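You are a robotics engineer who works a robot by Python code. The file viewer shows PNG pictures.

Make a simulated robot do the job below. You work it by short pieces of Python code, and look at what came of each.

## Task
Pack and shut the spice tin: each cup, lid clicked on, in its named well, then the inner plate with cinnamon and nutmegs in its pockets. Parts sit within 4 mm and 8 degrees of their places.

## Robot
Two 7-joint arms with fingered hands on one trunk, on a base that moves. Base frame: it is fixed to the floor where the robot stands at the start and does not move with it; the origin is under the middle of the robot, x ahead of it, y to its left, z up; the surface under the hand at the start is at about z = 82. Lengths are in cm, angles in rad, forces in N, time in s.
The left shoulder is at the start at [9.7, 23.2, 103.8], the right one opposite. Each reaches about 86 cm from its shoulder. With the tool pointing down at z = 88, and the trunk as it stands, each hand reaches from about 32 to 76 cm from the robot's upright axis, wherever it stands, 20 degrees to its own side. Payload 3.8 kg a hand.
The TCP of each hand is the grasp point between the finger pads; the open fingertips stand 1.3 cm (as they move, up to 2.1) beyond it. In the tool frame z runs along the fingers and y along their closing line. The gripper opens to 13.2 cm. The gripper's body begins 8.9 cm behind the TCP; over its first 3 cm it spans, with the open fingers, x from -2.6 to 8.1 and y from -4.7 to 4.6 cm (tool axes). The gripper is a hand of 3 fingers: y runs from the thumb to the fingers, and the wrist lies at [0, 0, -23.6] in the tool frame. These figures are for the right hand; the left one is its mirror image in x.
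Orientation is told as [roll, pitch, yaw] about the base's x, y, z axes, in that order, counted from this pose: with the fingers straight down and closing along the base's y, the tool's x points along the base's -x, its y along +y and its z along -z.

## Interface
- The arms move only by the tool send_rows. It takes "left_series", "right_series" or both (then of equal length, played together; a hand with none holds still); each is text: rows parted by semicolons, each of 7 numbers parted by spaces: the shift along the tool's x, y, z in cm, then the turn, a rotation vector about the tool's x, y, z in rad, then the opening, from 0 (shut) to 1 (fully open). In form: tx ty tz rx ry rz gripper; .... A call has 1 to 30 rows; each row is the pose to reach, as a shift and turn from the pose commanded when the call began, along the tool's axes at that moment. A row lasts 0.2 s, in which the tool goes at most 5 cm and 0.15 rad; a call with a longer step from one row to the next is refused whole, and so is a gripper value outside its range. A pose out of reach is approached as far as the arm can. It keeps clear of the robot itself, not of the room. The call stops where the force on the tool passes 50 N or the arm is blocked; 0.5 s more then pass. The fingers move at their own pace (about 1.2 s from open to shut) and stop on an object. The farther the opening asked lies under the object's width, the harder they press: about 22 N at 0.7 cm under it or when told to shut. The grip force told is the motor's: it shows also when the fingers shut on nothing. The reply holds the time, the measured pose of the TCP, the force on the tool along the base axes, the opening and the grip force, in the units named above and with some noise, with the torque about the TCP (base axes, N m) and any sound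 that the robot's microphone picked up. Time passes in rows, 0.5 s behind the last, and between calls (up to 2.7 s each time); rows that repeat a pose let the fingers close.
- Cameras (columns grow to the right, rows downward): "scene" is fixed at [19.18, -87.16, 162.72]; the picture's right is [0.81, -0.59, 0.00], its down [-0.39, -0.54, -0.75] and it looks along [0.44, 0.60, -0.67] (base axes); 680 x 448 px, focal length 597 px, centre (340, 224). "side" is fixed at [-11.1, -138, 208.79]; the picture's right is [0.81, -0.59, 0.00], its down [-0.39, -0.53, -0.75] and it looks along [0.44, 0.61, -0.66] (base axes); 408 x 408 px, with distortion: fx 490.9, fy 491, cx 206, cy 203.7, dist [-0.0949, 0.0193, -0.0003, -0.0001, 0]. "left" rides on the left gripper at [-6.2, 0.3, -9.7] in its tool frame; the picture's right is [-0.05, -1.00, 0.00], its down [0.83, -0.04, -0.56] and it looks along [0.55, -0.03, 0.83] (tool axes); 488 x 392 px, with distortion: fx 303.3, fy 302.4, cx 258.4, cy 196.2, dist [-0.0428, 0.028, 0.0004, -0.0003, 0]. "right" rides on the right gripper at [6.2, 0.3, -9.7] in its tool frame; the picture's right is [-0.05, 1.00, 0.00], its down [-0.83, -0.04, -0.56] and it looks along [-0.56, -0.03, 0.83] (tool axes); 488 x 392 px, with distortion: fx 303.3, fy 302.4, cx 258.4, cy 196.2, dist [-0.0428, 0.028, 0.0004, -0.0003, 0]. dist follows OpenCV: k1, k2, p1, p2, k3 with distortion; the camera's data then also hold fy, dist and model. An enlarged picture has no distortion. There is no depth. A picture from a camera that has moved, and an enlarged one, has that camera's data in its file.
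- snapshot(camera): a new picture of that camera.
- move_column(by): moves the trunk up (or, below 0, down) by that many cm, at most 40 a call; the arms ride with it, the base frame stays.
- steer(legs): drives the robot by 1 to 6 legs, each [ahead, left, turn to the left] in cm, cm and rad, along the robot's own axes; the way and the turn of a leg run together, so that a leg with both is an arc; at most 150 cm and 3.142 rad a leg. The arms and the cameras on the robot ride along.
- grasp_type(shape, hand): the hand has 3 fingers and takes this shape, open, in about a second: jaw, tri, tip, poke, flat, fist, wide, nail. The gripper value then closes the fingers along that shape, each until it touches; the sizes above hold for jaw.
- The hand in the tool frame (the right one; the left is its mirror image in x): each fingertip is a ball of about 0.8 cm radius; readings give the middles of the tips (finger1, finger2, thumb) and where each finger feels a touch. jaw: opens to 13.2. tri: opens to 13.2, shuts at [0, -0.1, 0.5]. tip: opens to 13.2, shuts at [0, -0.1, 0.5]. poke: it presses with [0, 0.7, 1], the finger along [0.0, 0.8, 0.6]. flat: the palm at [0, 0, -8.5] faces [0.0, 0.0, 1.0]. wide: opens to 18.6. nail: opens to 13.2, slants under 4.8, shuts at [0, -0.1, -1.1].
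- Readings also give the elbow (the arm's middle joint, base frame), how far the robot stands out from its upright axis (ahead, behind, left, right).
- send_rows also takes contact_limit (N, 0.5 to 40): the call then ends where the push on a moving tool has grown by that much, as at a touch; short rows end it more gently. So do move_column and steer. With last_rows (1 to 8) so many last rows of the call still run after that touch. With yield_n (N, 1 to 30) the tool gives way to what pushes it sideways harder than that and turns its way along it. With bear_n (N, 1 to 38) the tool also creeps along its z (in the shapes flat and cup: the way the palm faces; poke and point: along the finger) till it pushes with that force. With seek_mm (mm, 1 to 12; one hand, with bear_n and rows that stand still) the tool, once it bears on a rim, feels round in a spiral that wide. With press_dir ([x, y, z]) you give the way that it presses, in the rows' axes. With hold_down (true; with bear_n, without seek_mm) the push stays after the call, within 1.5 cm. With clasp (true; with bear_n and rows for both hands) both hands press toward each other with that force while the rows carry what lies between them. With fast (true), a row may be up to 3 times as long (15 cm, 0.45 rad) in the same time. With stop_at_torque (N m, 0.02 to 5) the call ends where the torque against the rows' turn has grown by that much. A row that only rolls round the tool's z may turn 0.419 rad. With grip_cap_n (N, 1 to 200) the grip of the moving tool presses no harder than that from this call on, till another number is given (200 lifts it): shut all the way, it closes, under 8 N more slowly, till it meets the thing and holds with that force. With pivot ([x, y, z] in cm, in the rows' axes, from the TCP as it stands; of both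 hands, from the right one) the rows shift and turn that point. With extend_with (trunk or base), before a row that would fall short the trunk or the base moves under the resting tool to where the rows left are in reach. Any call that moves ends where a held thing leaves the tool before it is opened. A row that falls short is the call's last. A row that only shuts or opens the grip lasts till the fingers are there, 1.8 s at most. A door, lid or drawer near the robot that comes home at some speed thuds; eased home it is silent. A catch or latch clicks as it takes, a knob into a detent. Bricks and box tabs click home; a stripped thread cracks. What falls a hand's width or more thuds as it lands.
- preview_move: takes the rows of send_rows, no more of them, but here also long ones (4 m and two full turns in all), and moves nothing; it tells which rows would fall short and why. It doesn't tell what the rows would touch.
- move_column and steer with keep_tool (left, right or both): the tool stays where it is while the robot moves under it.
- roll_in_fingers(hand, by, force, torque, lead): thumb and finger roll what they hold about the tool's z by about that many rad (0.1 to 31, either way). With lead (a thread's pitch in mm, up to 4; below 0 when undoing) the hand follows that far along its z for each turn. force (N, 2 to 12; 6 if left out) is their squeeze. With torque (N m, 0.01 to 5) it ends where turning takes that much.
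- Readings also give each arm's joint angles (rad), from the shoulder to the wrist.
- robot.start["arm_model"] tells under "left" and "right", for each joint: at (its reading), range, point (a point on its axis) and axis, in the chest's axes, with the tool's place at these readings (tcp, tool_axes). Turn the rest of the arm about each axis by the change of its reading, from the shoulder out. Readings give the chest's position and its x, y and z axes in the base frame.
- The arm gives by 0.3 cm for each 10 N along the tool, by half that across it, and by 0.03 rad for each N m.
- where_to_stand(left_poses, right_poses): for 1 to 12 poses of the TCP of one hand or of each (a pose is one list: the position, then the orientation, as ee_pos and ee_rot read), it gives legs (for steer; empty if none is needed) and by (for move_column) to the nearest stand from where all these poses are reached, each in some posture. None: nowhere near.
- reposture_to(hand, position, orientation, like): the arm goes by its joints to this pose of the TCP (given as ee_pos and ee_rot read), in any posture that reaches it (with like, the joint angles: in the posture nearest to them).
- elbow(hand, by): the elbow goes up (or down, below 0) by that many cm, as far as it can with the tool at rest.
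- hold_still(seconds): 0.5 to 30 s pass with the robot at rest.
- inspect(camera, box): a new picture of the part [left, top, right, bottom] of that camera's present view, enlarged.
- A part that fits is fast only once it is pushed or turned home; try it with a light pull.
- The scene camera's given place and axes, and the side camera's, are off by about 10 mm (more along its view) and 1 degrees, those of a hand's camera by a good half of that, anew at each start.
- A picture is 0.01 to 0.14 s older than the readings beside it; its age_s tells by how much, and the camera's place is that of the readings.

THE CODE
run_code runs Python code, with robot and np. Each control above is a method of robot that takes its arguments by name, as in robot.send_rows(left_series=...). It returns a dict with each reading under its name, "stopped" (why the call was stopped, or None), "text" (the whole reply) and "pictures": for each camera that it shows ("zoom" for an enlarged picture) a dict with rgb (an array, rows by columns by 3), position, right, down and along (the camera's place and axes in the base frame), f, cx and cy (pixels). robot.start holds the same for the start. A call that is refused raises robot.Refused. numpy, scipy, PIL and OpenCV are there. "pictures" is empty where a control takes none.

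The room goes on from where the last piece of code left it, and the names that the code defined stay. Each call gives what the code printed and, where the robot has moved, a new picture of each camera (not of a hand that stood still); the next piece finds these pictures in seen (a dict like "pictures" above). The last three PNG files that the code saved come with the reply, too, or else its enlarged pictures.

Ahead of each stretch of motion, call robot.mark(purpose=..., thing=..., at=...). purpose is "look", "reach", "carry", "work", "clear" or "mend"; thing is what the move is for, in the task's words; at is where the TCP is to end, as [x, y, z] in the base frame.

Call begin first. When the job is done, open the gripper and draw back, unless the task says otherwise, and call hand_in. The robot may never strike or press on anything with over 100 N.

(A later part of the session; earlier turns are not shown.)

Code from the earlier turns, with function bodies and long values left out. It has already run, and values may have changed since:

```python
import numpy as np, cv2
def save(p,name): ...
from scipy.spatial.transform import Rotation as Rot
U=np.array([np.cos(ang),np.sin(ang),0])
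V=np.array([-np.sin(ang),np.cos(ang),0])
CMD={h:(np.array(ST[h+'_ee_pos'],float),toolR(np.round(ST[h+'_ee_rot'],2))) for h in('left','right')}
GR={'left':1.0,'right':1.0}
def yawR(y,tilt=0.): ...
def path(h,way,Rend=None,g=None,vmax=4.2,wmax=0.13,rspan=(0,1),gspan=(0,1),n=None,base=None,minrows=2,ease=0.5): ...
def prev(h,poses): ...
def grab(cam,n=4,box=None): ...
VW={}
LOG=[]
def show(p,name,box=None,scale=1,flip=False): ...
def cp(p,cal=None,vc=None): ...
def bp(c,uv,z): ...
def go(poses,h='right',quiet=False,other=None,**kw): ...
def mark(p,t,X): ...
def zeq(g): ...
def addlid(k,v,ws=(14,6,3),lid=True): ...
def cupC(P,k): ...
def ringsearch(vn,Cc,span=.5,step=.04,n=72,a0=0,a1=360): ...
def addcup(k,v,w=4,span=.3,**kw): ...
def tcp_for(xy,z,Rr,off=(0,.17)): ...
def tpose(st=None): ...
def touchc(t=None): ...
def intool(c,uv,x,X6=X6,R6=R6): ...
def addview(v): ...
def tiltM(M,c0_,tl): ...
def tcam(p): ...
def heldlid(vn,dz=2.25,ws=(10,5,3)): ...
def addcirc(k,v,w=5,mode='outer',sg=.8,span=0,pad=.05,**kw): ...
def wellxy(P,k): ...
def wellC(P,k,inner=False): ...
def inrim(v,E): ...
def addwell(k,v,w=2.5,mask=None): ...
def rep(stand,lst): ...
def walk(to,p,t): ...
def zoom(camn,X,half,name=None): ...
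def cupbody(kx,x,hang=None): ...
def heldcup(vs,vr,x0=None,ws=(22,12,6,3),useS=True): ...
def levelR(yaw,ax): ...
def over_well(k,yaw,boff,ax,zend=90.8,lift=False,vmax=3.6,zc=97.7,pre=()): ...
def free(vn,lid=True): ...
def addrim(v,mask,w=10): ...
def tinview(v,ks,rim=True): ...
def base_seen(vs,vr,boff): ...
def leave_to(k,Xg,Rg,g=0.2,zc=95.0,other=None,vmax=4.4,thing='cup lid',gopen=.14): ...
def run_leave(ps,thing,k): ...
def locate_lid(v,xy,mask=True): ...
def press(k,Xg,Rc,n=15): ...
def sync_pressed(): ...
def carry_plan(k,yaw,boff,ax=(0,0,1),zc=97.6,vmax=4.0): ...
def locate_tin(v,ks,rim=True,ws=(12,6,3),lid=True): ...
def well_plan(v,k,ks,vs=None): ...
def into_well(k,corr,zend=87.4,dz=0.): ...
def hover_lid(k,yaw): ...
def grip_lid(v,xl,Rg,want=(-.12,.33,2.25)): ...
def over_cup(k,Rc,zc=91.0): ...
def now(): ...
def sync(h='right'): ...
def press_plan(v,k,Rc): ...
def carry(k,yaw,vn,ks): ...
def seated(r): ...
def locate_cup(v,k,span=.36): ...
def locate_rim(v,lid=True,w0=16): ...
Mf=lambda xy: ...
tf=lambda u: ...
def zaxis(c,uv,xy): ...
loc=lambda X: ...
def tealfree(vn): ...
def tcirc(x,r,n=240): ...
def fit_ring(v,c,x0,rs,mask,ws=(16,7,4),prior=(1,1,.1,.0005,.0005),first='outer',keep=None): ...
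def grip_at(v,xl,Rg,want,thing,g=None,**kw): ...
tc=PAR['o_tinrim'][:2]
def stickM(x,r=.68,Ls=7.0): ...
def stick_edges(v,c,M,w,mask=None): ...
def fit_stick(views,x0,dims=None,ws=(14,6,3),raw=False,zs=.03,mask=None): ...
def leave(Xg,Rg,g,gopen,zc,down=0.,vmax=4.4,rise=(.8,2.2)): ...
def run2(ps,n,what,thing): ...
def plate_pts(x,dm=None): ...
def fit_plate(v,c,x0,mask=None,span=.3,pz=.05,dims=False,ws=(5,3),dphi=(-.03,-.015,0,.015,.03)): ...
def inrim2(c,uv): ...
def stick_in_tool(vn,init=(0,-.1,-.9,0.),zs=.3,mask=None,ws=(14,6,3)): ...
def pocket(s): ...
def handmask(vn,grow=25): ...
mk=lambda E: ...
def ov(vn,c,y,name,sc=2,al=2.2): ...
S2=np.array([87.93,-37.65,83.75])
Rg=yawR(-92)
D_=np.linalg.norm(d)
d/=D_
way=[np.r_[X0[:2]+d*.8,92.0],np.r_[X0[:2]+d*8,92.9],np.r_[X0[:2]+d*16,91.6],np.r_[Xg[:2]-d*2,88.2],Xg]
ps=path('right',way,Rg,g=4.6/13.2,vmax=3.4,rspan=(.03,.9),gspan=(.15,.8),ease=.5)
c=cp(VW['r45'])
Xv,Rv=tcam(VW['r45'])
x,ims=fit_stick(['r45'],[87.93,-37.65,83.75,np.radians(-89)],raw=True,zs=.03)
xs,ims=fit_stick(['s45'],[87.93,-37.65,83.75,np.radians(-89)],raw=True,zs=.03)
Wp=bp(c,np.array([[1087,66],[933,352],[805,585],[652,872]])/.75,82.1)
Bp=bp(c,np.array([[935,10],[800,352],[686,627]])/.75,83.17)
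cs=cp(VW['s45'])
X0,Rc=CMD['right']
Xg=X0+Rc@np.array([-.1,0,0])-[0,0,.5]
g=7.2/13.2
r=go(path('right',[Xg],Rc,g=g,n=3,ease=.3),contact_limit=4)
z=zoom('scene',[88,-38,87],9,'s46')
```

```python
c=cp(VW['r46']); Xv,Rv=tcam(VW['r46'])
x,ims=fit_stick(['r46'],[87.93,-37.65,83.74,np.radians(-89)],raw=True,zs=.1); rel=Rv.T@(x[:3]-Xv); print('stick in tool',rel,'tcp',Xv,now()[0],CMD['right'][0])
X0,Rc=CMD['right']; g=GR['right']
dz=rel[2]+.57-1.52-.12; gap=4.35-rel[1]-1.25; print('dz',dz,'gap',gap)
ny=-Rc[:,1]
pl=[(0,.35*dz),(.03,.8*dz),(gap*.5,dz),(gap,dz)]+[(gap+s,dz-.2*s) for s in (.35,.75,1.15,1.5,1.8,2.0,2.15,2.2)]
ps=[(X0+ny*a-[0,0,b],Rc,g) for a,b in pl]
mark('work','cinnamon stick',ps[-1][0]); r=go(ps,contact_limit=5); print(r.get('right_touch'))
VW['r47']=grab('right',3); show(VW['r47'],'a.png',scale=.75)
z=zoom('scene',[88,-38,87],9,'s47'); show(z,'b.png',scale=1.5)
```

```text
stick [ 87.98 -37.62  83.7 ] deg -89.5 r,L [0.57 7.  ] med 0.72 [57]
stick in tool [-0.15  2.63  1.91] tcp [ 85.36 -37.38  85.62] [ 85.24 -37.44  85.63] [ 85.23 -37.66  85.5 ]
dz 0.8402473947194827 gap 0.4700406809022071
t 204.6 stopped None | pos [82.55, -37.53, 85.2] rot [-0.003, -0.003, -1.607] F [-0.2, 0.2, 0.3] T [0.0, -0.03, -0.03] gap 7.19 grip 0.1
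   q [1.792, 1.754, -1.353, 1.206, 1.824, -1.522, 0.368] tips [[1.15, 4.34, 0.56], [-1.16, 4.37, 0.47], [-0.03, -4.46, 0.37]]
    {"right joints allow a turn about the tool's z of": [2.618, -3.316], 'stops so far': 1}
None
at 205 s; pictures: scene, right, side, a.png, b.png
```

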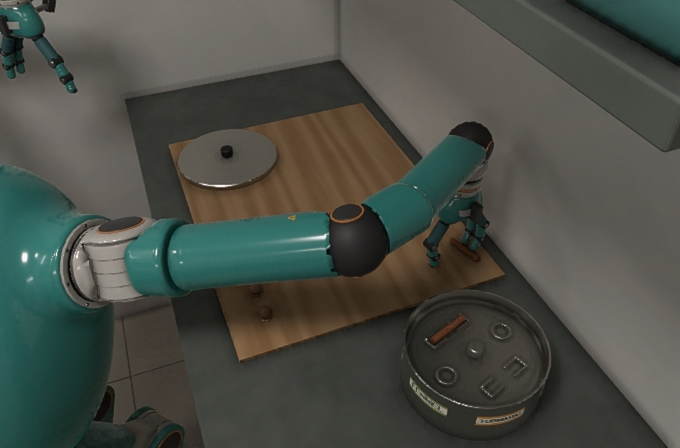

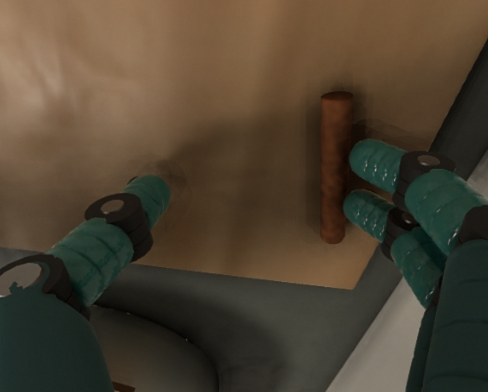

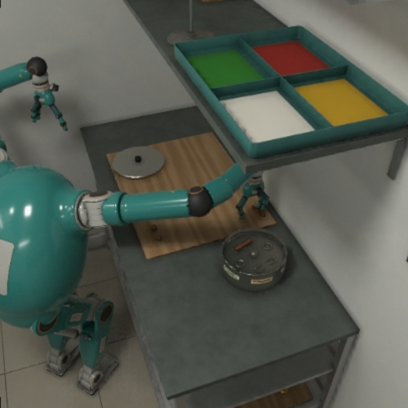

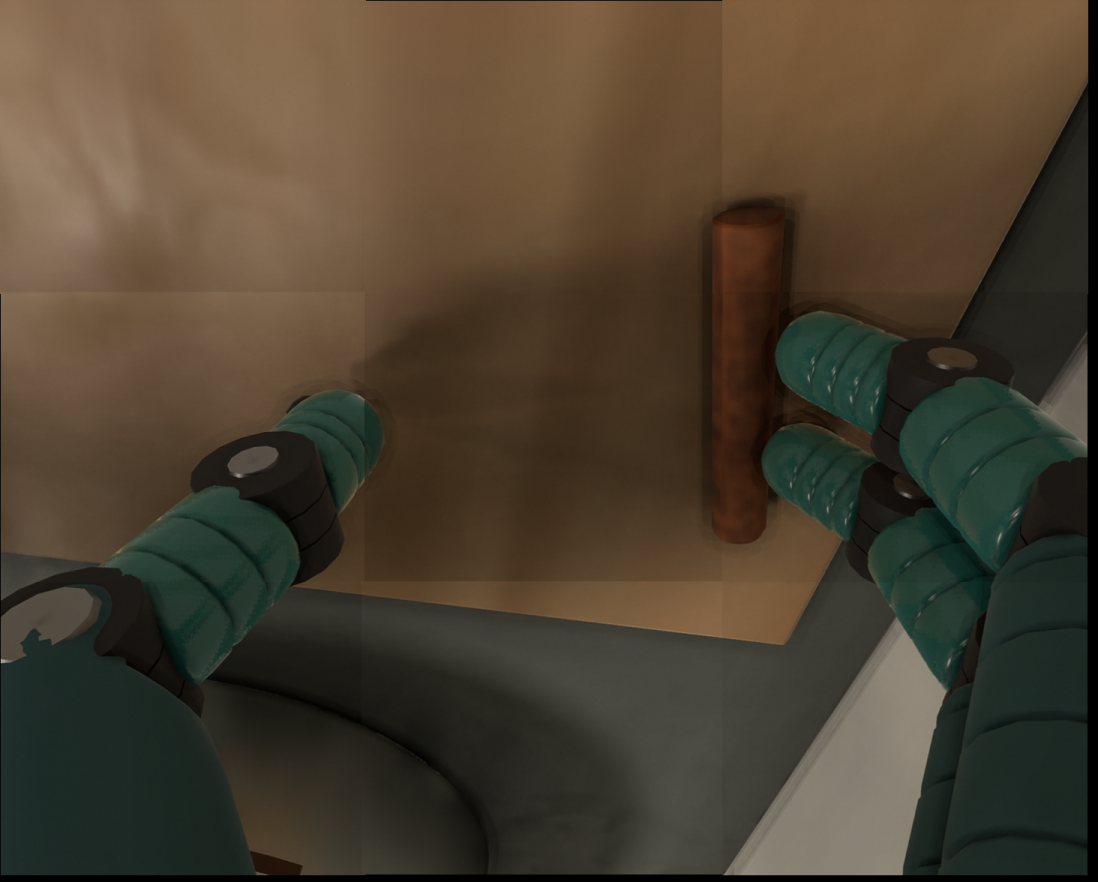

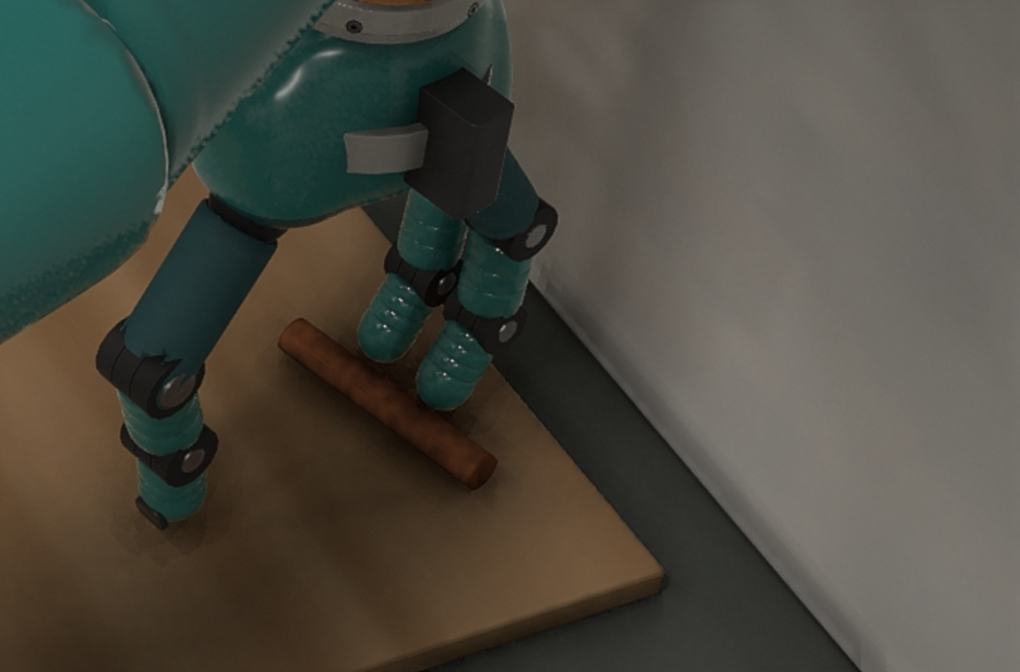

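```python
c=cp(VW['r47']); Xv,Rv=tcam(VW['r47'])
x,ims=fit_stick(['r47'],[86.0,-37.65,83.72,np.radians(-92)],raw=True,zs=.1,ws=(25,10,5,3)); rel=Rv.T@(x[:3]-Xv); print('stick in tool',rel,'u',x[:3]@U); save(ims[0],'a.png')
X0,Rc=CMD['right']; g0=GR['right']; g=2.4/13.2
yaw=np.degrees(x[3]); assert abs(yaw+92)<6 and x[:3]@U<93.3
Rg=yawR(yaw); Xg=X0+Rc@rel-Rg@np.array([0,-.1,.75]); print(Xg,yaw, 'knuckle u',Xg@U+6.45)
d=Xg-X0
pl=[(.10,.25,.85),(.28,.35,.55),(.5,.15,.25),(.72,-.3,0),(.92,-.6,0),(1,d[2],0)]
ps=[(np.r_[X0[:2]+d[:2]*a,X0[2]+b],Rot.from_rotvec(Rot.from_matrix(Rg@Rc.T).as_rotvec()*a).as_matrix()@Rc,g+(g0-g)*f_) for a,b,f_ in pl]
print([p[0].round(2) for p in ps])
```

```text
stick [ 85.96 -37.81  83.72] deg -91.4 r,L [0.57 7.  ] med 0.77 [41]
stick in tool [-0.14  3.32  1.45] u 92.9833591957604
[ 85.97 -37.82  84.4 ] -91.40630283098255 knuckle u 99.44623469150434
[array([ 82.9 , -37.59,  85.35]), array([ 83.51, -37.64,  85.45]), array([ 84.26, -37.69,  85.25]), array([ 85.01, -37.75,  84.8 ]), array([ 85.7, -37.8,  84.5]), array([ 85.97, -37.82,  84.4 ])]
at 205 s; pictures: a.png
```

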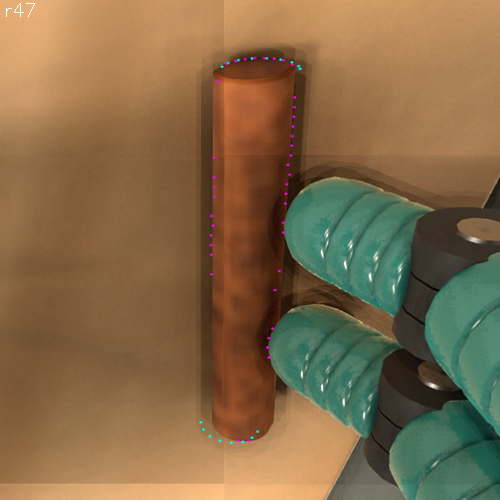

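```python
Rg=yawR(-90.7); Xg=X0+Rc@rel-Rg@np.array([-.05,-.1,-.65]); d=Xg-X0
pl=[(.10,.25,.85),(.28,.35,.55),(.5,.15,.25),(.72,-.2,0),(.92,-.6,0),(1,-1.15,0),(1,-1.7,0),(1,d[2],0)]
ps=[(np.r_[X0[:2]+d[:2]*a,X0[2]+b],Rot.from_rotvec(Rot.from_matrix(Rg@Rc.T).as_rotvec()*a).as_matrix()@Rc,g+(g0-g)*f_) for a,b,f_ in pl]
print(Xg)
mark('reach','cinnamon stick',Xg); r=go(ps,contact_limit=4)
VW['r48']=grab('right',2); show(VW['r48'],'a.png')
rel,a,x,im=stick_in_tool('r48',(0,-.1,-.65,0.)); save(im,'b.png')
```

```text
[ 85.97 -37.77  83.  ]
t 207.2 stopped None | pos [86.12, -37.72, 83.02] rot [0.0, -0.002, -1.582] F [-0.6, 0.5, 0.8] T [0.01, 0.01, 0.01] gap 2.44 grip 0.1
   q [1.766, 1.618, -1.344, 0.983, 1.801, -1.513, 0.246] tips [[1.23, 2.03, -1.09], [-1.23, 1.95, -1.14], [0.05, -2.19, -1.25]]
    {"right joints allow a turn about the tool's z of": [2.793, -3.142], 'stops so far': 1}
stick [ 86.1  -37.66  83.69] deg 90.3 r,L [0.57 7.  ] med 0.73 [64]
in tool [-0.15  0.01 -0.6 ] angle -0.9
at 207 s; pictures: scene, right, side, a.png, b.png
```

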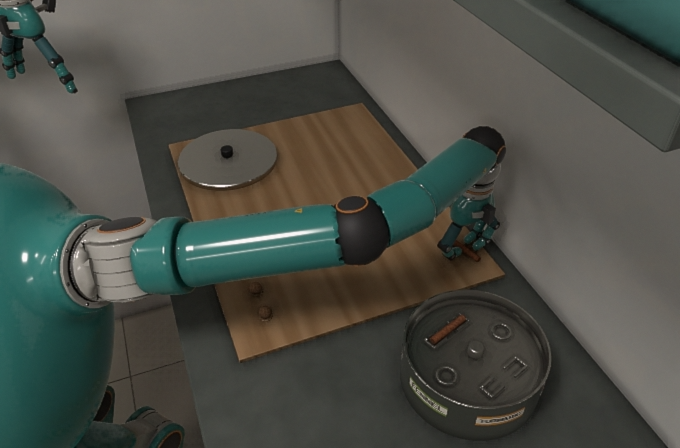

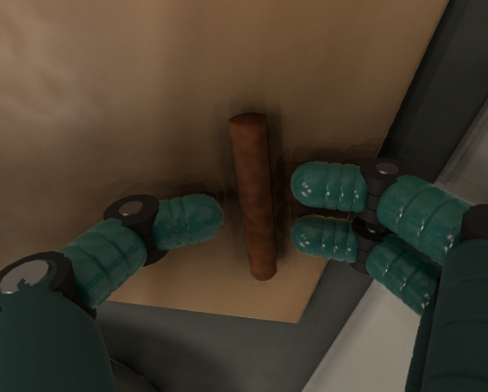

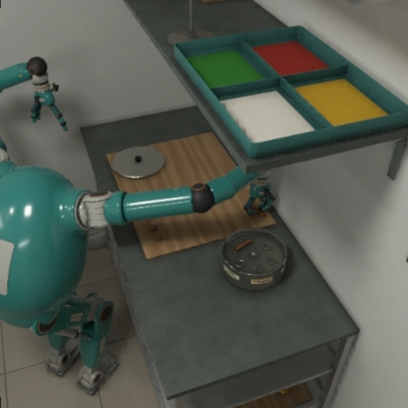

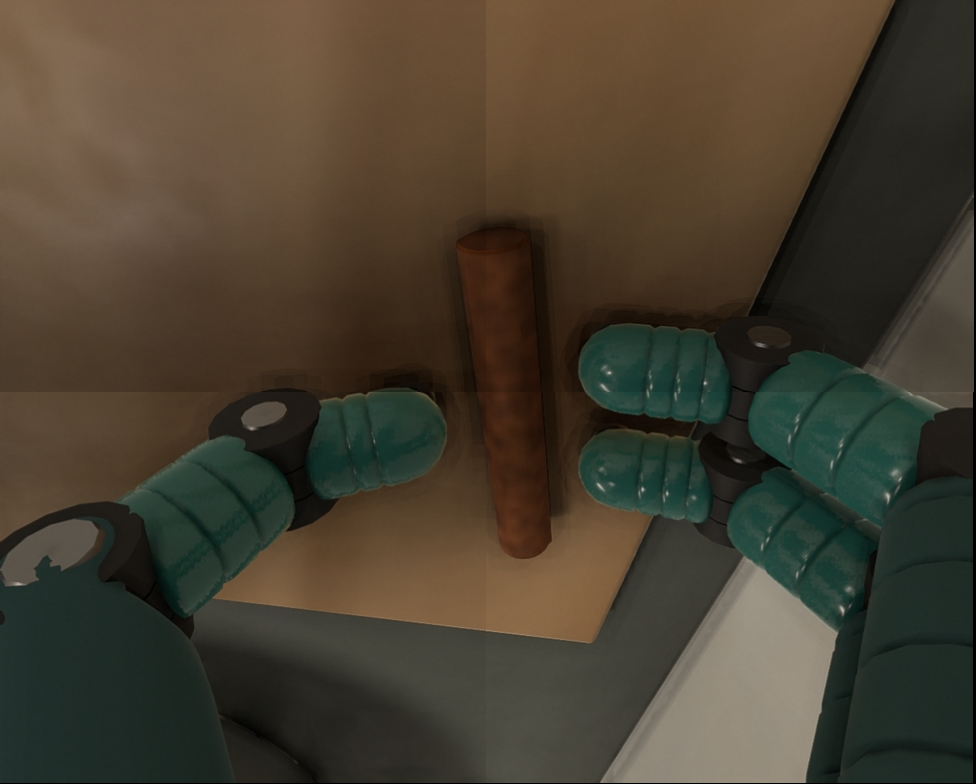

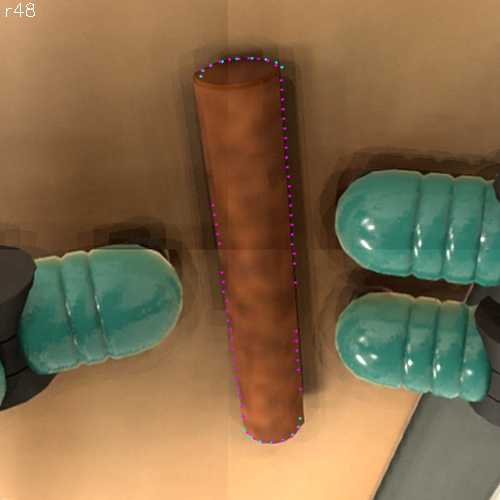

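```python
X0,Rc=CMD['right']; g=GR['right']
mark('reach','cinnamon stick',X0-[0,0,.4])
r=go([(X0,Rc,g)]*4+[(X0,Rc,0.0)]*3,bear_n=3,grip_cap_n=5)
print(r.get('right_touch'),r.get('right_mean force'))
if not r['stopped'] and r['right_finger_gap']>.6 and r['right_ee_pos'][2]<82.85:
    sync_pressed(); X0,Rc=CMD['right']
    mark('carry','cinnamon stick',X0+[0,0,2.6])
    r=go([(X0+[0,0,a],Rc,0.0) for a in (.4,1.0,1.8,2.6)]); print(r.get('right_touch'))
else: sync()
VW['r49']=grab('right',2); show(VW['r49'],'a.png')
rel,a,x,im=stick_in_tool('r49',(0,-.1,-.95,0.)); save(im,'b.png')
```

```text
t 209.1 stopped None | pos [86.02, -37.82, 82.84] rot [0.002, -0.002, -1.582] F [0.3, 0.4, 3.0] T [-0.02, 0.05, 0.01] gap 0.76 grip 4.8
   q [1.759, 1.618, -1.342, 0.984, 1.805, -1.504, 0.246] tips [[1.22, 1.08, -1.11], [-1.17, 1.12, -0.92], [-0.01, -1.45, -1.29]]
    {'left_mean force': [0.31, 0.05, 0.15], 'right_mean force': [0.42, -0.21, 2.4], 'right_touch': [[1.21, 0.83, -0.73], [-1.04, 0.69, -0.57], [-0.03, -0.98, -0.75]], "right joints allow a turn about the tool's z of": [2.793, -3.142], 'stops so far': 1}
[[1.21, 0.83, -0.73], [-1.04, 0.69, -0.57], [-0.03, -0.98, -0.75]] [0.42, -0.21, 2.4]
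t 210.2 stopped None | pos [85.82, -37.66, 85.08] rot [0.002, -0.002, -1.582] F [-0.3, 0.7, -0.2] T [0.02, 0.02, 0.02] gap 0.78 grip 5.2
   q [1.801, 1.627, -1.319, 0.974, 1.778, -1.566, 0.244] tips [[1.13, 1.11, -1.07], [-1.24, 0.95, -1.11], [0.01, -1.43, -1.2]]
    {'right_touch': [[1.23, 0.46, -1.14], [-1.08, 0.39, -0.93], [-0.06, -0.68, -1.0]], "right joints allow a turn about the tool's z of": [2.793, -3.142], 'stops so far': 1}
[[1.23, 0.46, -1.14], [-1.08, 0.39, -0.93], [-0.06, -0.68, -1.0]]
stick [ 85.93 -37.57  86.22] deg 89.4 r,L [0.57 7.  ] med 0.87 [25]
in tool [ 0.   -0.1  -0.95] angle 0.0
at 210 s; pictures: scene, right, side, a.png, b.png
```

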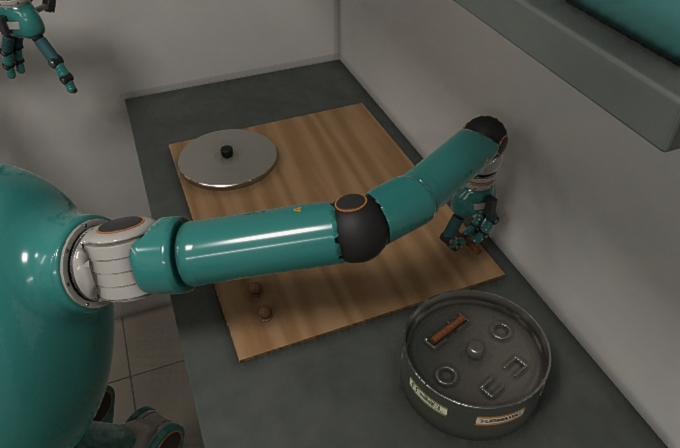

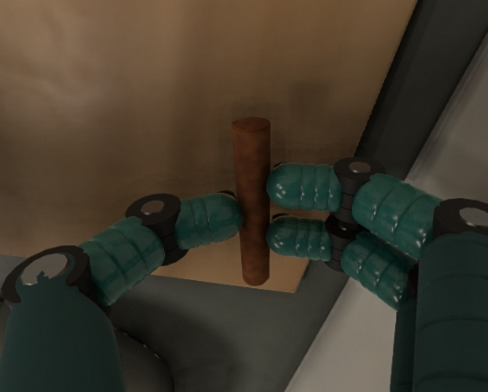

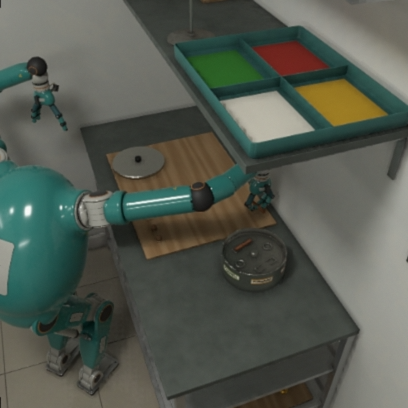

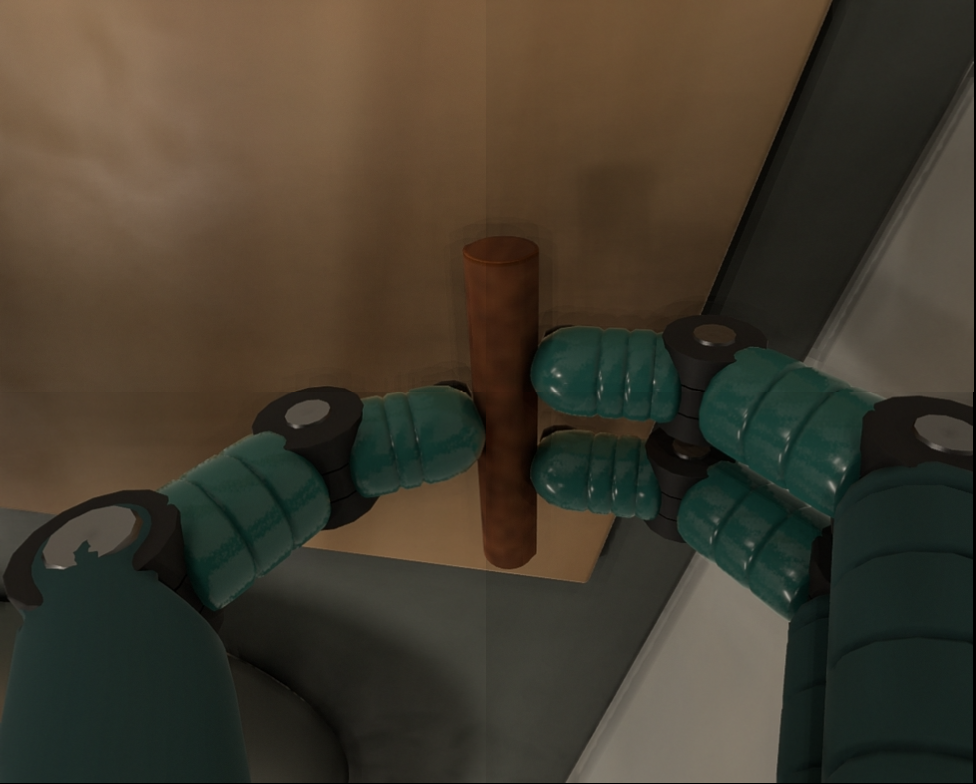

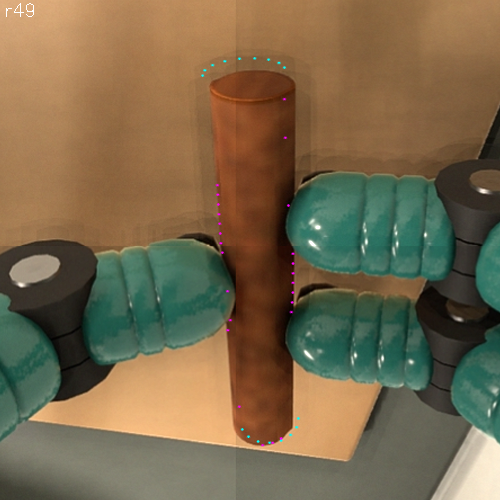

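```python
Rg=yawR(4.3); Xg=np.r_[pocket(-1)-(Rg@np.array([-.15,-.13,0]))[:2],90.7]
X0,Rc=CMD['right']; d=Xg[:2]-X0[:2]; D_=np.linalg.norm(d); d/=D_
way=[np.r_[X0[:2]+d*2.2,88.6],np.r_[X0[:2]+d*9,92.4],np.r_[X0[:2]+d*18,93.1],np.r_[Xg[:2]-d*3,92.6],Xg]
ps=path('right',way,Rg,g=0.0,vmax=3.2,rspan=(.05,.9),ease=.6)
for p in ps: print(p[0].round(1),round(np.linalg.norm(p[0][:2]-tc),1),end=' ')
r=prev('right',ps)
if 'every row' in r['text']:
    mark('carry','cinnamon stick',Xg); r=go(ps)
    VW['r50']=grab('right',3); show(VW['r50'],'a.png',scale=.75)
    z=zoom('scene',[67,-61,90],7,'s50'); show(z,'b.png',scale=1.5)
```

```text
[ 85.9 -38.   86. ] 27.0 [ 85.5 -38.5  87.1] 26.4 [ 85.  -39.1  88.2] 25.6 [ 84.4 -40.   89.2] 24.6 [ 83.5 -41.1  90.3] 23.1 [ 82.4 -42.5  91.4] 21.4 [ 81.2 -44.1  92.2] 19.5 [ 80.  -45.7  92.5] 17.5 [ 78.7 -47.4  92.8] 15.4 [ 77.3 -49.2  93. ] 13.1 [ 75.9 -51.   93.1] 10.9 [ 74.5 -52.8  93.1] 8.8 [ 73.2 -54.6  93.1] 6.9 [ 71.9 -56.2  93. ] 5.1 [ 70.7 -57.8  92.9] 3.9 [ 69.6 -59.2  92.7] 3.4 [ 68.7 -60.3  92.6] 3.7 [ 68.  -61.3  92. ] 4.3 [ 67.4 -62.   91.3] 4.9 [ 67.  -62.6  90.7] 5.4 20 rows: every row is in reach
t 212.1 stopped stopped in row 8 (right hand): the held thing left the tool; the commanded pose is now the measured one | pos [82.37, -42.54, 91.28] rot [0.001, -0.001, -1.183] F [0.7, 0.5, 0.3] T [0.0, 0.01, -0.03] gap 0.01 grip 3.4
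   q [1.827, 1.787, -1.236, 1.051, 1.763, -1.698, -0.206] tips [[1.21, 0.46, -1.16], [-1.21, 0.44, -1.08], [-0.02, -0.81, -1.21]]
    {"right joints allow a turn about the tool's z of": [3.142, -2.793], 'stops so far': 1, 'stopped in row 8 (right hand)': 'the held thing left the tool; the commanded pose is now the measured one'}
at 212 s; pictures: scene, right, side, a.png, b.png
```

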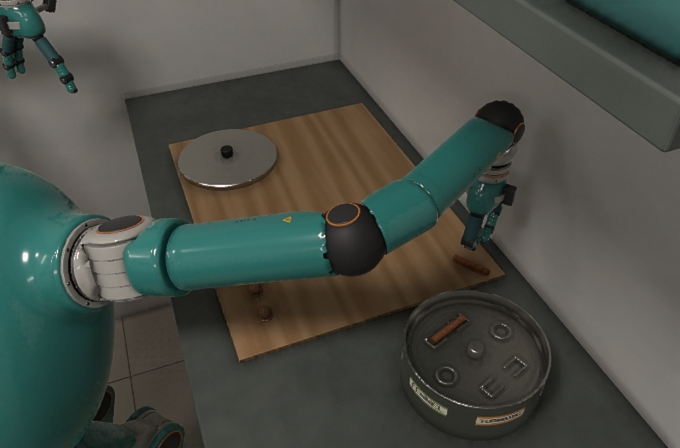

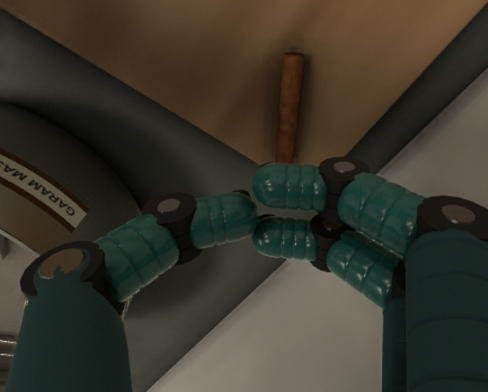

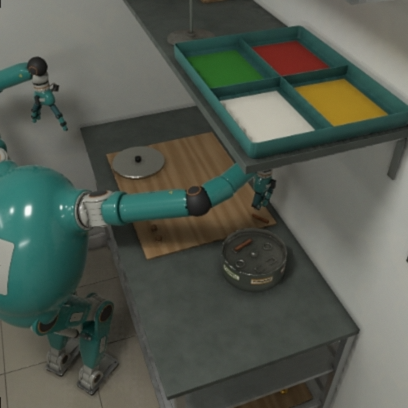

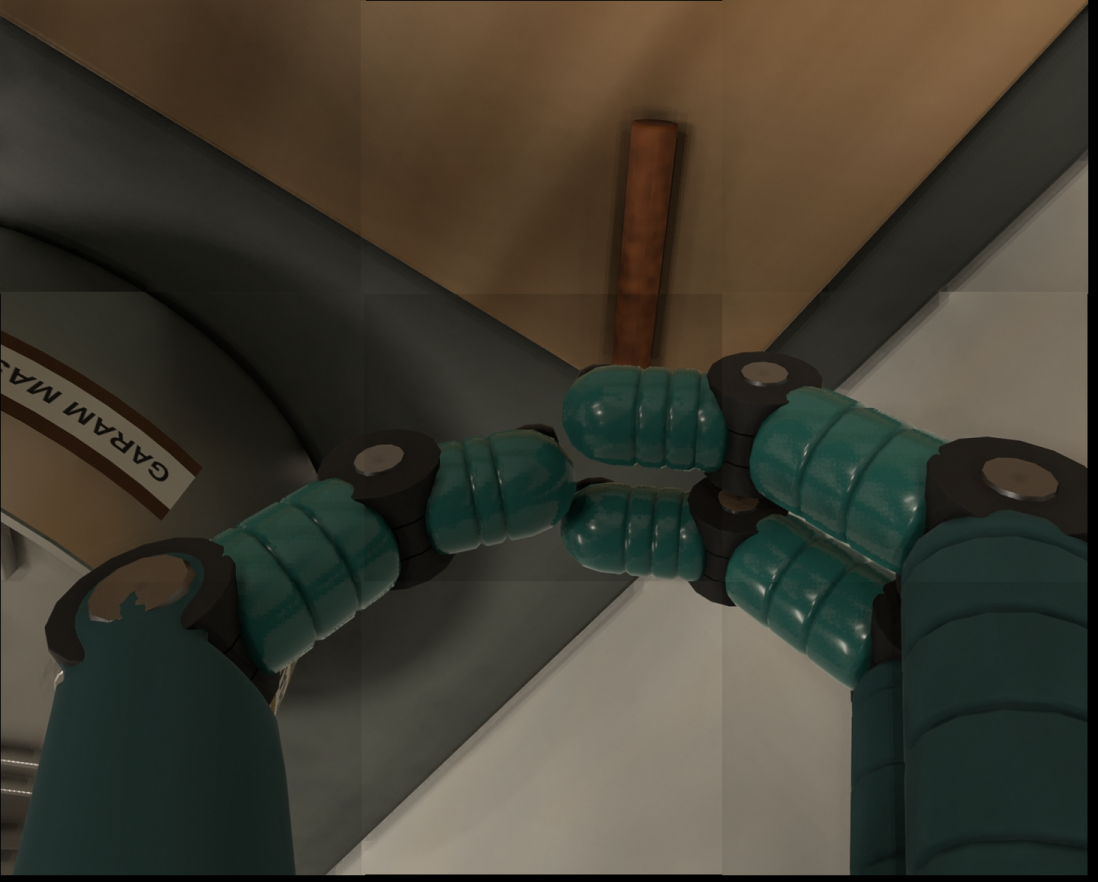

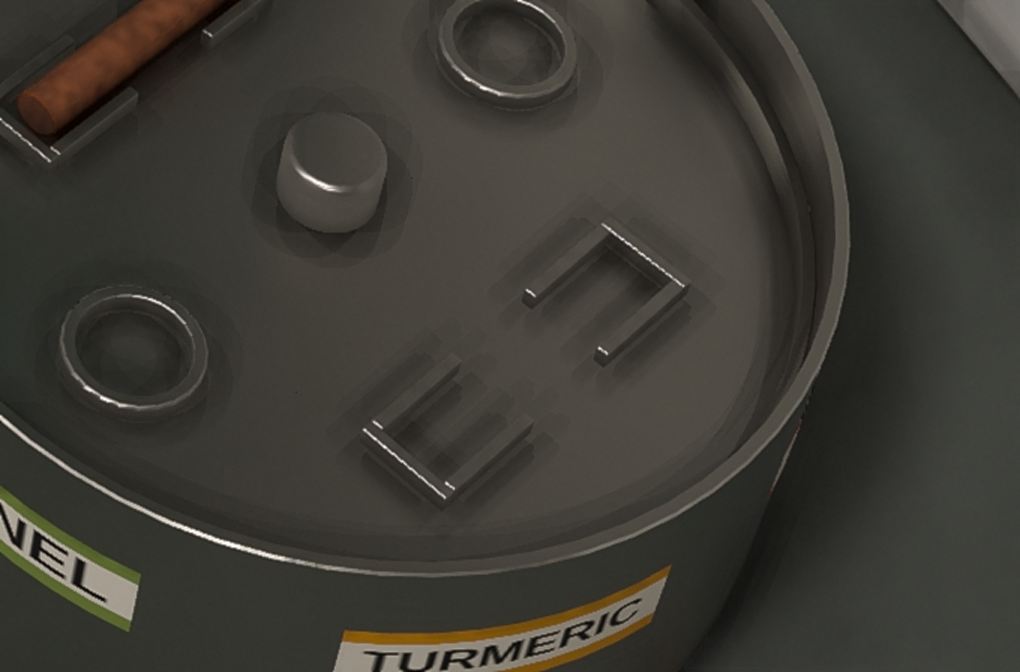

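```python
z=zoom('scene',[85,-41,84],7,'s51'); show(z,'b.png',scale=1.5)
c=cp(VW['r50']); P=bp(c,np.array([[655,122],[633,365]])/.75,83.74); print(P)
d=P[1]-P[0]; d/=np.linalg.norm(d); x0=np.r_[P[0]+3.5*d,np.arctan2(d[1],d[0])]
xs,ims=fit_stick(['s51'],x0,raw=True,zs=.03,ws=(25,12,6,3)); save(ims[0],'a.png')
print('u,v',xs[:3]@U,xs[:3]@V)
B=bp(c,np.array([[10,25],[300,207],[575,370]])/.75,83.17); print('board side edge v',B@V,B@U)
for l in LOG[-12:]: print(l['time'],l['right_ee_pos'],l['right_finger_gap'],l['right_grip_force'],l['right_fingertips'],l.get('right_touch'))
```

```text
[[ 82.98 -37.8   83.74]
 [ 84.96 -44.09  83.74]]
stick [ 84.03 -41.14  83.74] deg -72.5 r,L [0.57 7.  ] med 0.4 [90]
u,v 92.0270647810893 -16.868116198055944
board side edge v [-20.93 -21.   -20.82] [76.7  83.76 92.58]
187.6 [70.66, -6.39, 82.61] 1.06 4.8 [[1.16, 1.14, -1.1], [-1.14, 1.19, -1.13], [0.05, -1.47, -1.28]] [[1.07, 0.92, -0.65], [-1.23, 0.52, -1.02], [0.04, -0.66, -1.0]]
189.0 [70.57, -6.3, 85.85] 0.81 4.7 [[1.16, 1.14, -1.1], [-1.16, 1.1, -1.17], [-0.07, -1.35, -1.26]] [[1.11, 0.49, -1.07], [-1.23, 0.57, -0.99], [-0.04, -0.7, -1.03]]
193.1 [66.61, -52.04, 90.99] 0.77 4.6 [[1.16, 1.14, -1.1], [-1.16, 1.1, -1.17], [-0.07, -1.35, -1.26]] [[1.08, 0.5, -1.0], [-1.24, 0.45, -1.0], [0.02, -0.73, -0.93]]
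195.2 [66.63, -52.06, 88.63] 0.77 4.8 [[1.16, 1.14, -1.1], [-1.16, 1.1, -1.17], [-0.07, -1.35, -1.26]] [[1.19, 0.65, -0.74], [-1.19, 0.49, -1.06], [-0.02, -0.7, -1.0]]
197.1 [66.28, -52.1, 90.14] 1.88 0.1 [[1.22, 1.7, -1.11], [-1.22, 1.63, -1.16], [0.05, -1.86, -1.23]] None
200.9 [85.34, -37.45, 85.98] 4.75 0.0 [[1.21, 3.11, -1.07], [-1.25, 3.1, -1.12], [-0.02, -3.22, -1.16]] None
202.0 [85.13, -37.5, 85.64] 7.81 0.0 [[1.15, 4.34, 0.56], [-1.16, 4.37, 0.47], [-0.01, -4.4, 0.42]] None
204.6 [82.55, -37.53, 85.2] 7.19 0.1 [[1.15, 4.34, 0.56], [-1.16, 4.37, 0.47], [-0.03, -4.46, 0.37]] None
207.2 [86.12, -37.72, 83.02] 2.44 0.1 [[1.23, 2.03, -1.09], [-1.23, 1.95, -1.14], [0.05, -2.19, -1.25]] None
209.1 [86.02, -37.82, 82.84] 0.76 4.8 [[1.22, 1.08, -1.11], [-1.17, 1.12, -0.92], [-0.01, -1.45, -1.29]] [[1.21, 0.83, -0.73], [-1.04, 0.69, -0.57], [-0.03, -0.98, -0.75]]
210.2 [85.82, -37.66, 85.08] 0.78 5.2 [[1.13, 1.11, -1.07], [-1.24, 0.95, -1.11], [0.01, -1.43, -1.2]] [[1.23, 0.46, -1.14], [-1.08, 0.39, -0.93], [-0.06, -0.68, -1.0]]
212.1 [82.37, -42.54, 91.28] 0.01 3.4 [[1.21, 0.46, -1.16], [-1.21, 0.44, -1.08], [-0.02, -0.81, -1.21]] None
at 212 s; pictures: b.png, a.png
```

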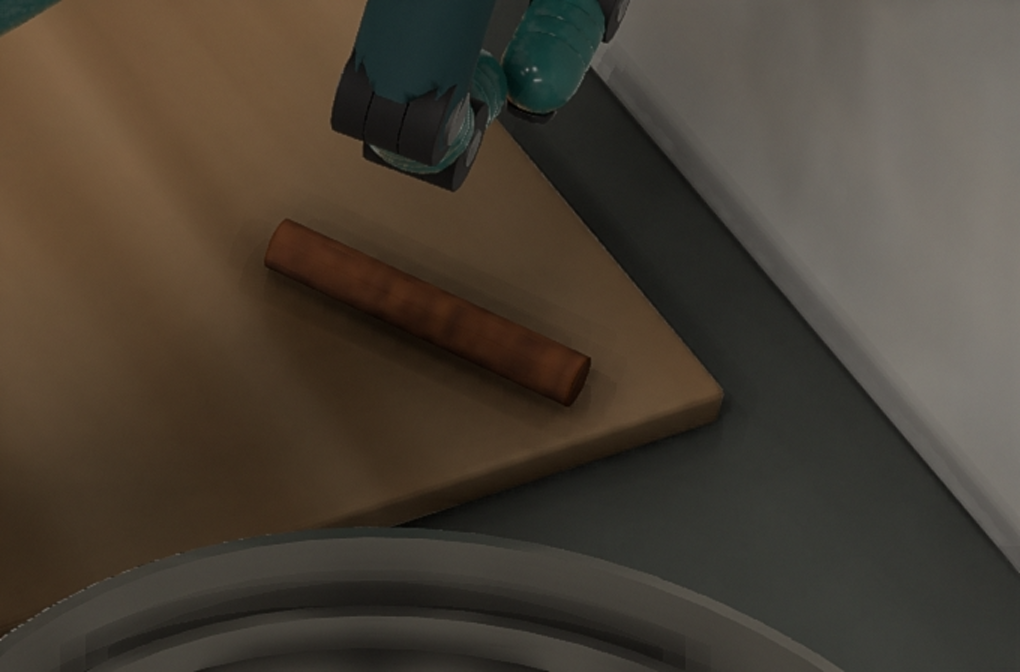

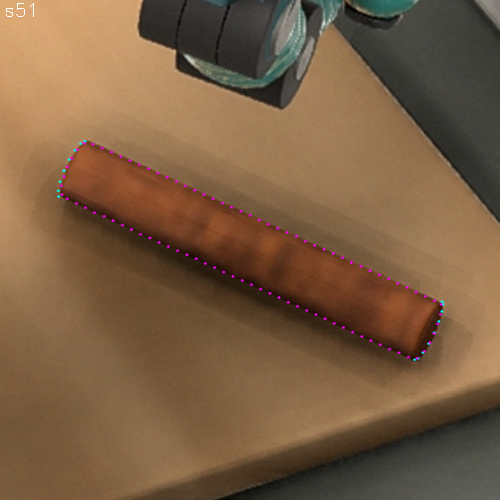

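```python
Xv,Rv=tcam(VW['r50']); sync(); X0,Rc=CMD['right']; print(Xv,X0)
Rg=yawR(-72.5); g=2.3/13.2; GR['right']=0.0
Xg=X0+(np.array([84.03,-41.14,83.74])-Xv)-Rg@np.array([0,-.1,-.75])
ps=path('right',[Xg+[-.15,-.12,4.0],Xg+[0,0,2.0],Xg],Rg,g=g,vmax=1.9,rspan=(0,.6),gspan=(0,.3),ease=.9)
print([p[0].round(2) for p in ps])
mark('mend','cinnamon stick',Xg-[0,0,.3]); r=go(ps)
if not r['stopped']:
    r=go([(Xg,Rg,g)]*5,bear_n=4); print(r.get('right_touch'))
    sync_pressed()
VW['r52']=grab('right',2); show(VW['r52'],'a.png')
rel,a,x,im=stick_in_tool('r52',(0.02,-.1,-.95,0.01)); save(im,'b.png')
```

```text
[ 82.37 -42.34  91.37] [ 82.37 -42.44  91.33]
[array([ 82.65, -42.25,  90.84]), array([ 83.2 , -41.87,  89.72]), array([ 83.74, -41.5 ,  88.18]), array([ 84.03, -41.29,  86.44]), array([ 84.12, -41.21,  84.77]), array([ 84.12, -41.21,  83.51]), array([ 84.12, -41.21,  82.94])]
t 213.9 stopped None | pos [84.11, -41.29, 82.88] rot [-0.001, 0.0, -1.264] F [-0.3, 0.3, 0.5] T [-0.02, 0.05, -0.01] gap 2.29 grip 0.1
   q [1.655, 1.712, -1.271, 1.04, 1.831, -1.494, -0.117] tips [[1.2, 1.92, -1.05], [-1.13, 1.95, -1.05], [0.0, -2.15, -1.2]]
    {"right joints allow a turn about the tool's z of": [3.142, -2.793], 'stops so far': 1}
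t 215.3 stopped None | pos [84.03, -41.26, 82.57] rot [0.001, 0.0, -1.264] F [0.3, -0.9, 6.6] T [0.04, -0.01, 0.0] gap 2.34 grip 0.1
   q [1.648, 1.712, -1.271, 1.042, 1.833, -1.485, -0.115] tips [[1.2, 1.92, -1.05], [-1.13, 1.95, -1.05], [0.0, -2.15, -1.2]]
    {'left_mean force': [-0.21, 0.02, -0.22], 'right_mean force': [0.61, -0.18, 3.01], 'right_touch': [[1.25, 1.62, -0.17], [-1.17, 1.54, -0.37], [-0.01, -1.96, -0.31]], "right joints allow a turn about the tool's z of": [3.142, -2.793], 'stops so far': 1}
[[1.25, 1.62, -0.17], [-1.17, 1.54, -0.37], [-0.01, -1.96, -0.31]]
stick [ 84.07 -41.2   83.68] deg 107.1 r,L [0.57 7.  ] med 0.56 [86]
in tool [ 0.   -0.06 -0.95] angle 0.5
at 215 s; pictures: scene, right, side, a.png, b.png
```

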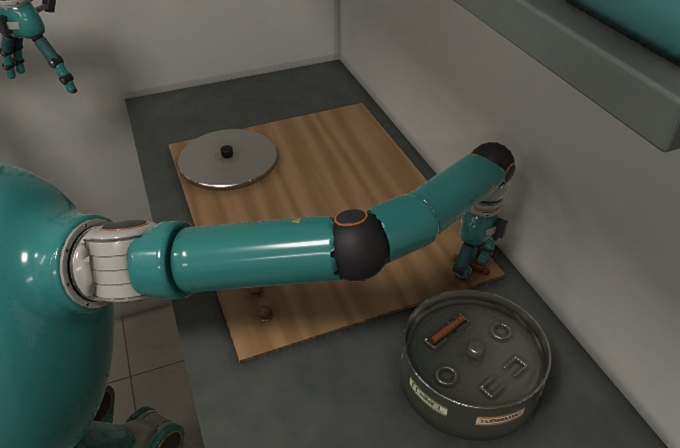

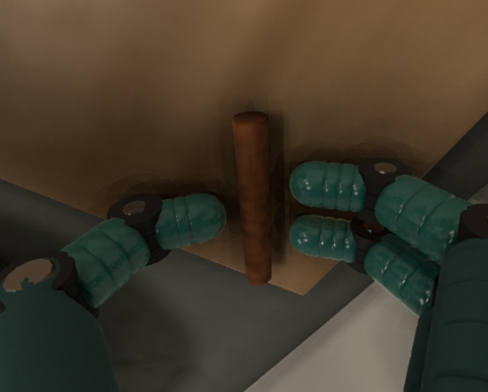

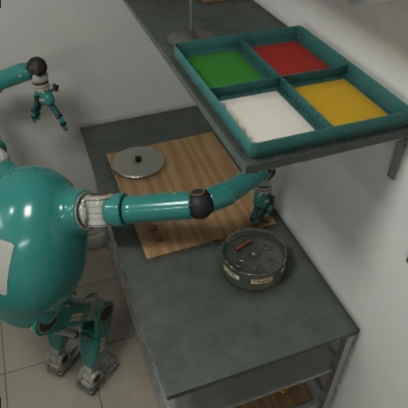

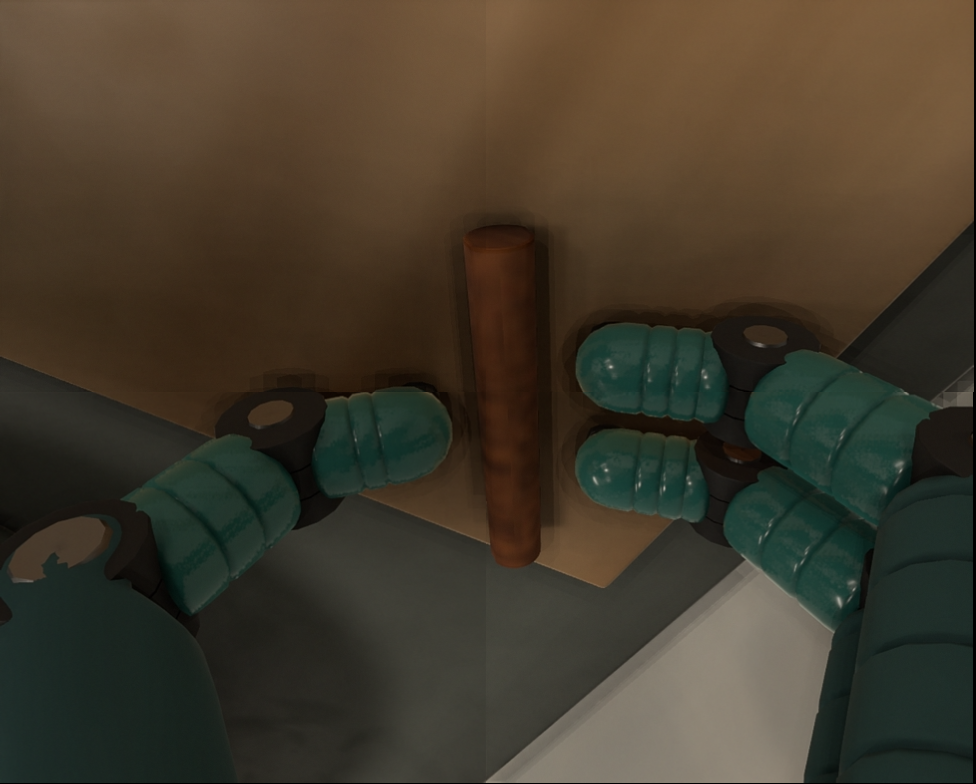

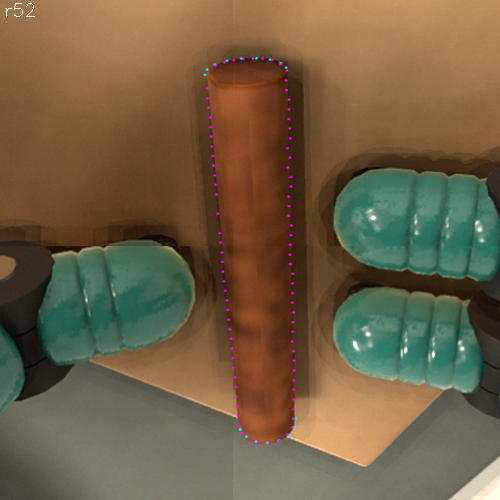

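```python
X0,Rc=CMD['right']
mark('mend','cinnamon stick',X0)
r=go([(X0,Rc,0.0)]*3,bear_n=3,grip_cap_n=3.5); print(r.get('right_touch'),r.get('right_mean force'))
VW['r53']=grab('right',2)
if not r['stopped'] and .6<r['right_finger_gap']<1.3:
    sync_pressed(); X0,Rc=CMD['right']
    mark('carry','cinnamon stick',X0+[0,0,1.7])
    r=go([(X0+[0,0,a],Rc,0.0) for a in (.3,.9,1.7)]); print(r.get('right_touch'))
else: sync()
VW['r54']=grab('right',2)
save(np.ascontiguousarray(np.hstack([cv2.resize(cv2.convertScaleAbs(VW[v]['rgb'][200:600,380:660],alpha=1.6),None,fx=1.3,fy=1.3,interpolation=cv2.INTER_CUBIC) for v in ('r41','r49','r53','r54')])),'a.png')
```

```text
t 216.4 stopped None | pos [83.93, -41.4, 82.5] rot [-0.001, 0.0, -1.262] F [-0.9, -0.2, 2.4] T [0.02, 0.02, 0.03] gap 1.0 grip 3.8
   q [1.648, 1.714, -1.271, 1.045, 1.834, -1.487, -0.115] tips [[1.22, 1.09, -1.16], [-1.2, 1.07, -1.18], [0.02, -1.6, -1.23]]
    {'left_mean force': [0.0, 0.08, 0.26], 'right_mean force': [0.3, 0.29, 3.49], 'right_touch': [[1.2, 0.75, -0.79], [-1.28, 0.76, -0.82], [-0.02, -1.02, -0.88]], "right joints allow a turn about the tool's z of": [3.142, -2.793], 'stops so far': 1}
[[1.2, 0.75, -0.79], [-1.28, 0.76, -0.82], [-0.02, -1.02, -0.88]] [0.3, 0.29, 3.49]
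t 217.5 stopped None | pos [84.05, -41.38, 84.18] rot [-0.001, 0.0, -1.262] F [1.1, -0.1, 0.5] T [-0.01, 0.01, 0.01] gap 0.82 grip 3.5
   q [1.676, 1.716, -1.251, 1.031, 1.813, -1.531, -0.119] tips [[1.19, 1.15, -1.07], [-1.16, 1.13, -1.18], [-0.06, -1.33, -1.2]]
    {'right_touch': [[1.21, 0.39, -0.98], [-1.24, 0.39, -1.02], [0.03, -0.71, -1.06]], "right joints allow a turn about the tool's z of": [3.142, -2.793], 'stops so far': 1}
[[1.21, 0.39, -0.98], [-1.24, 0.39, -1.02], [0.03, -0.71, -1.06]]
at 218 s; pictures: scene, right, side, a.png
```

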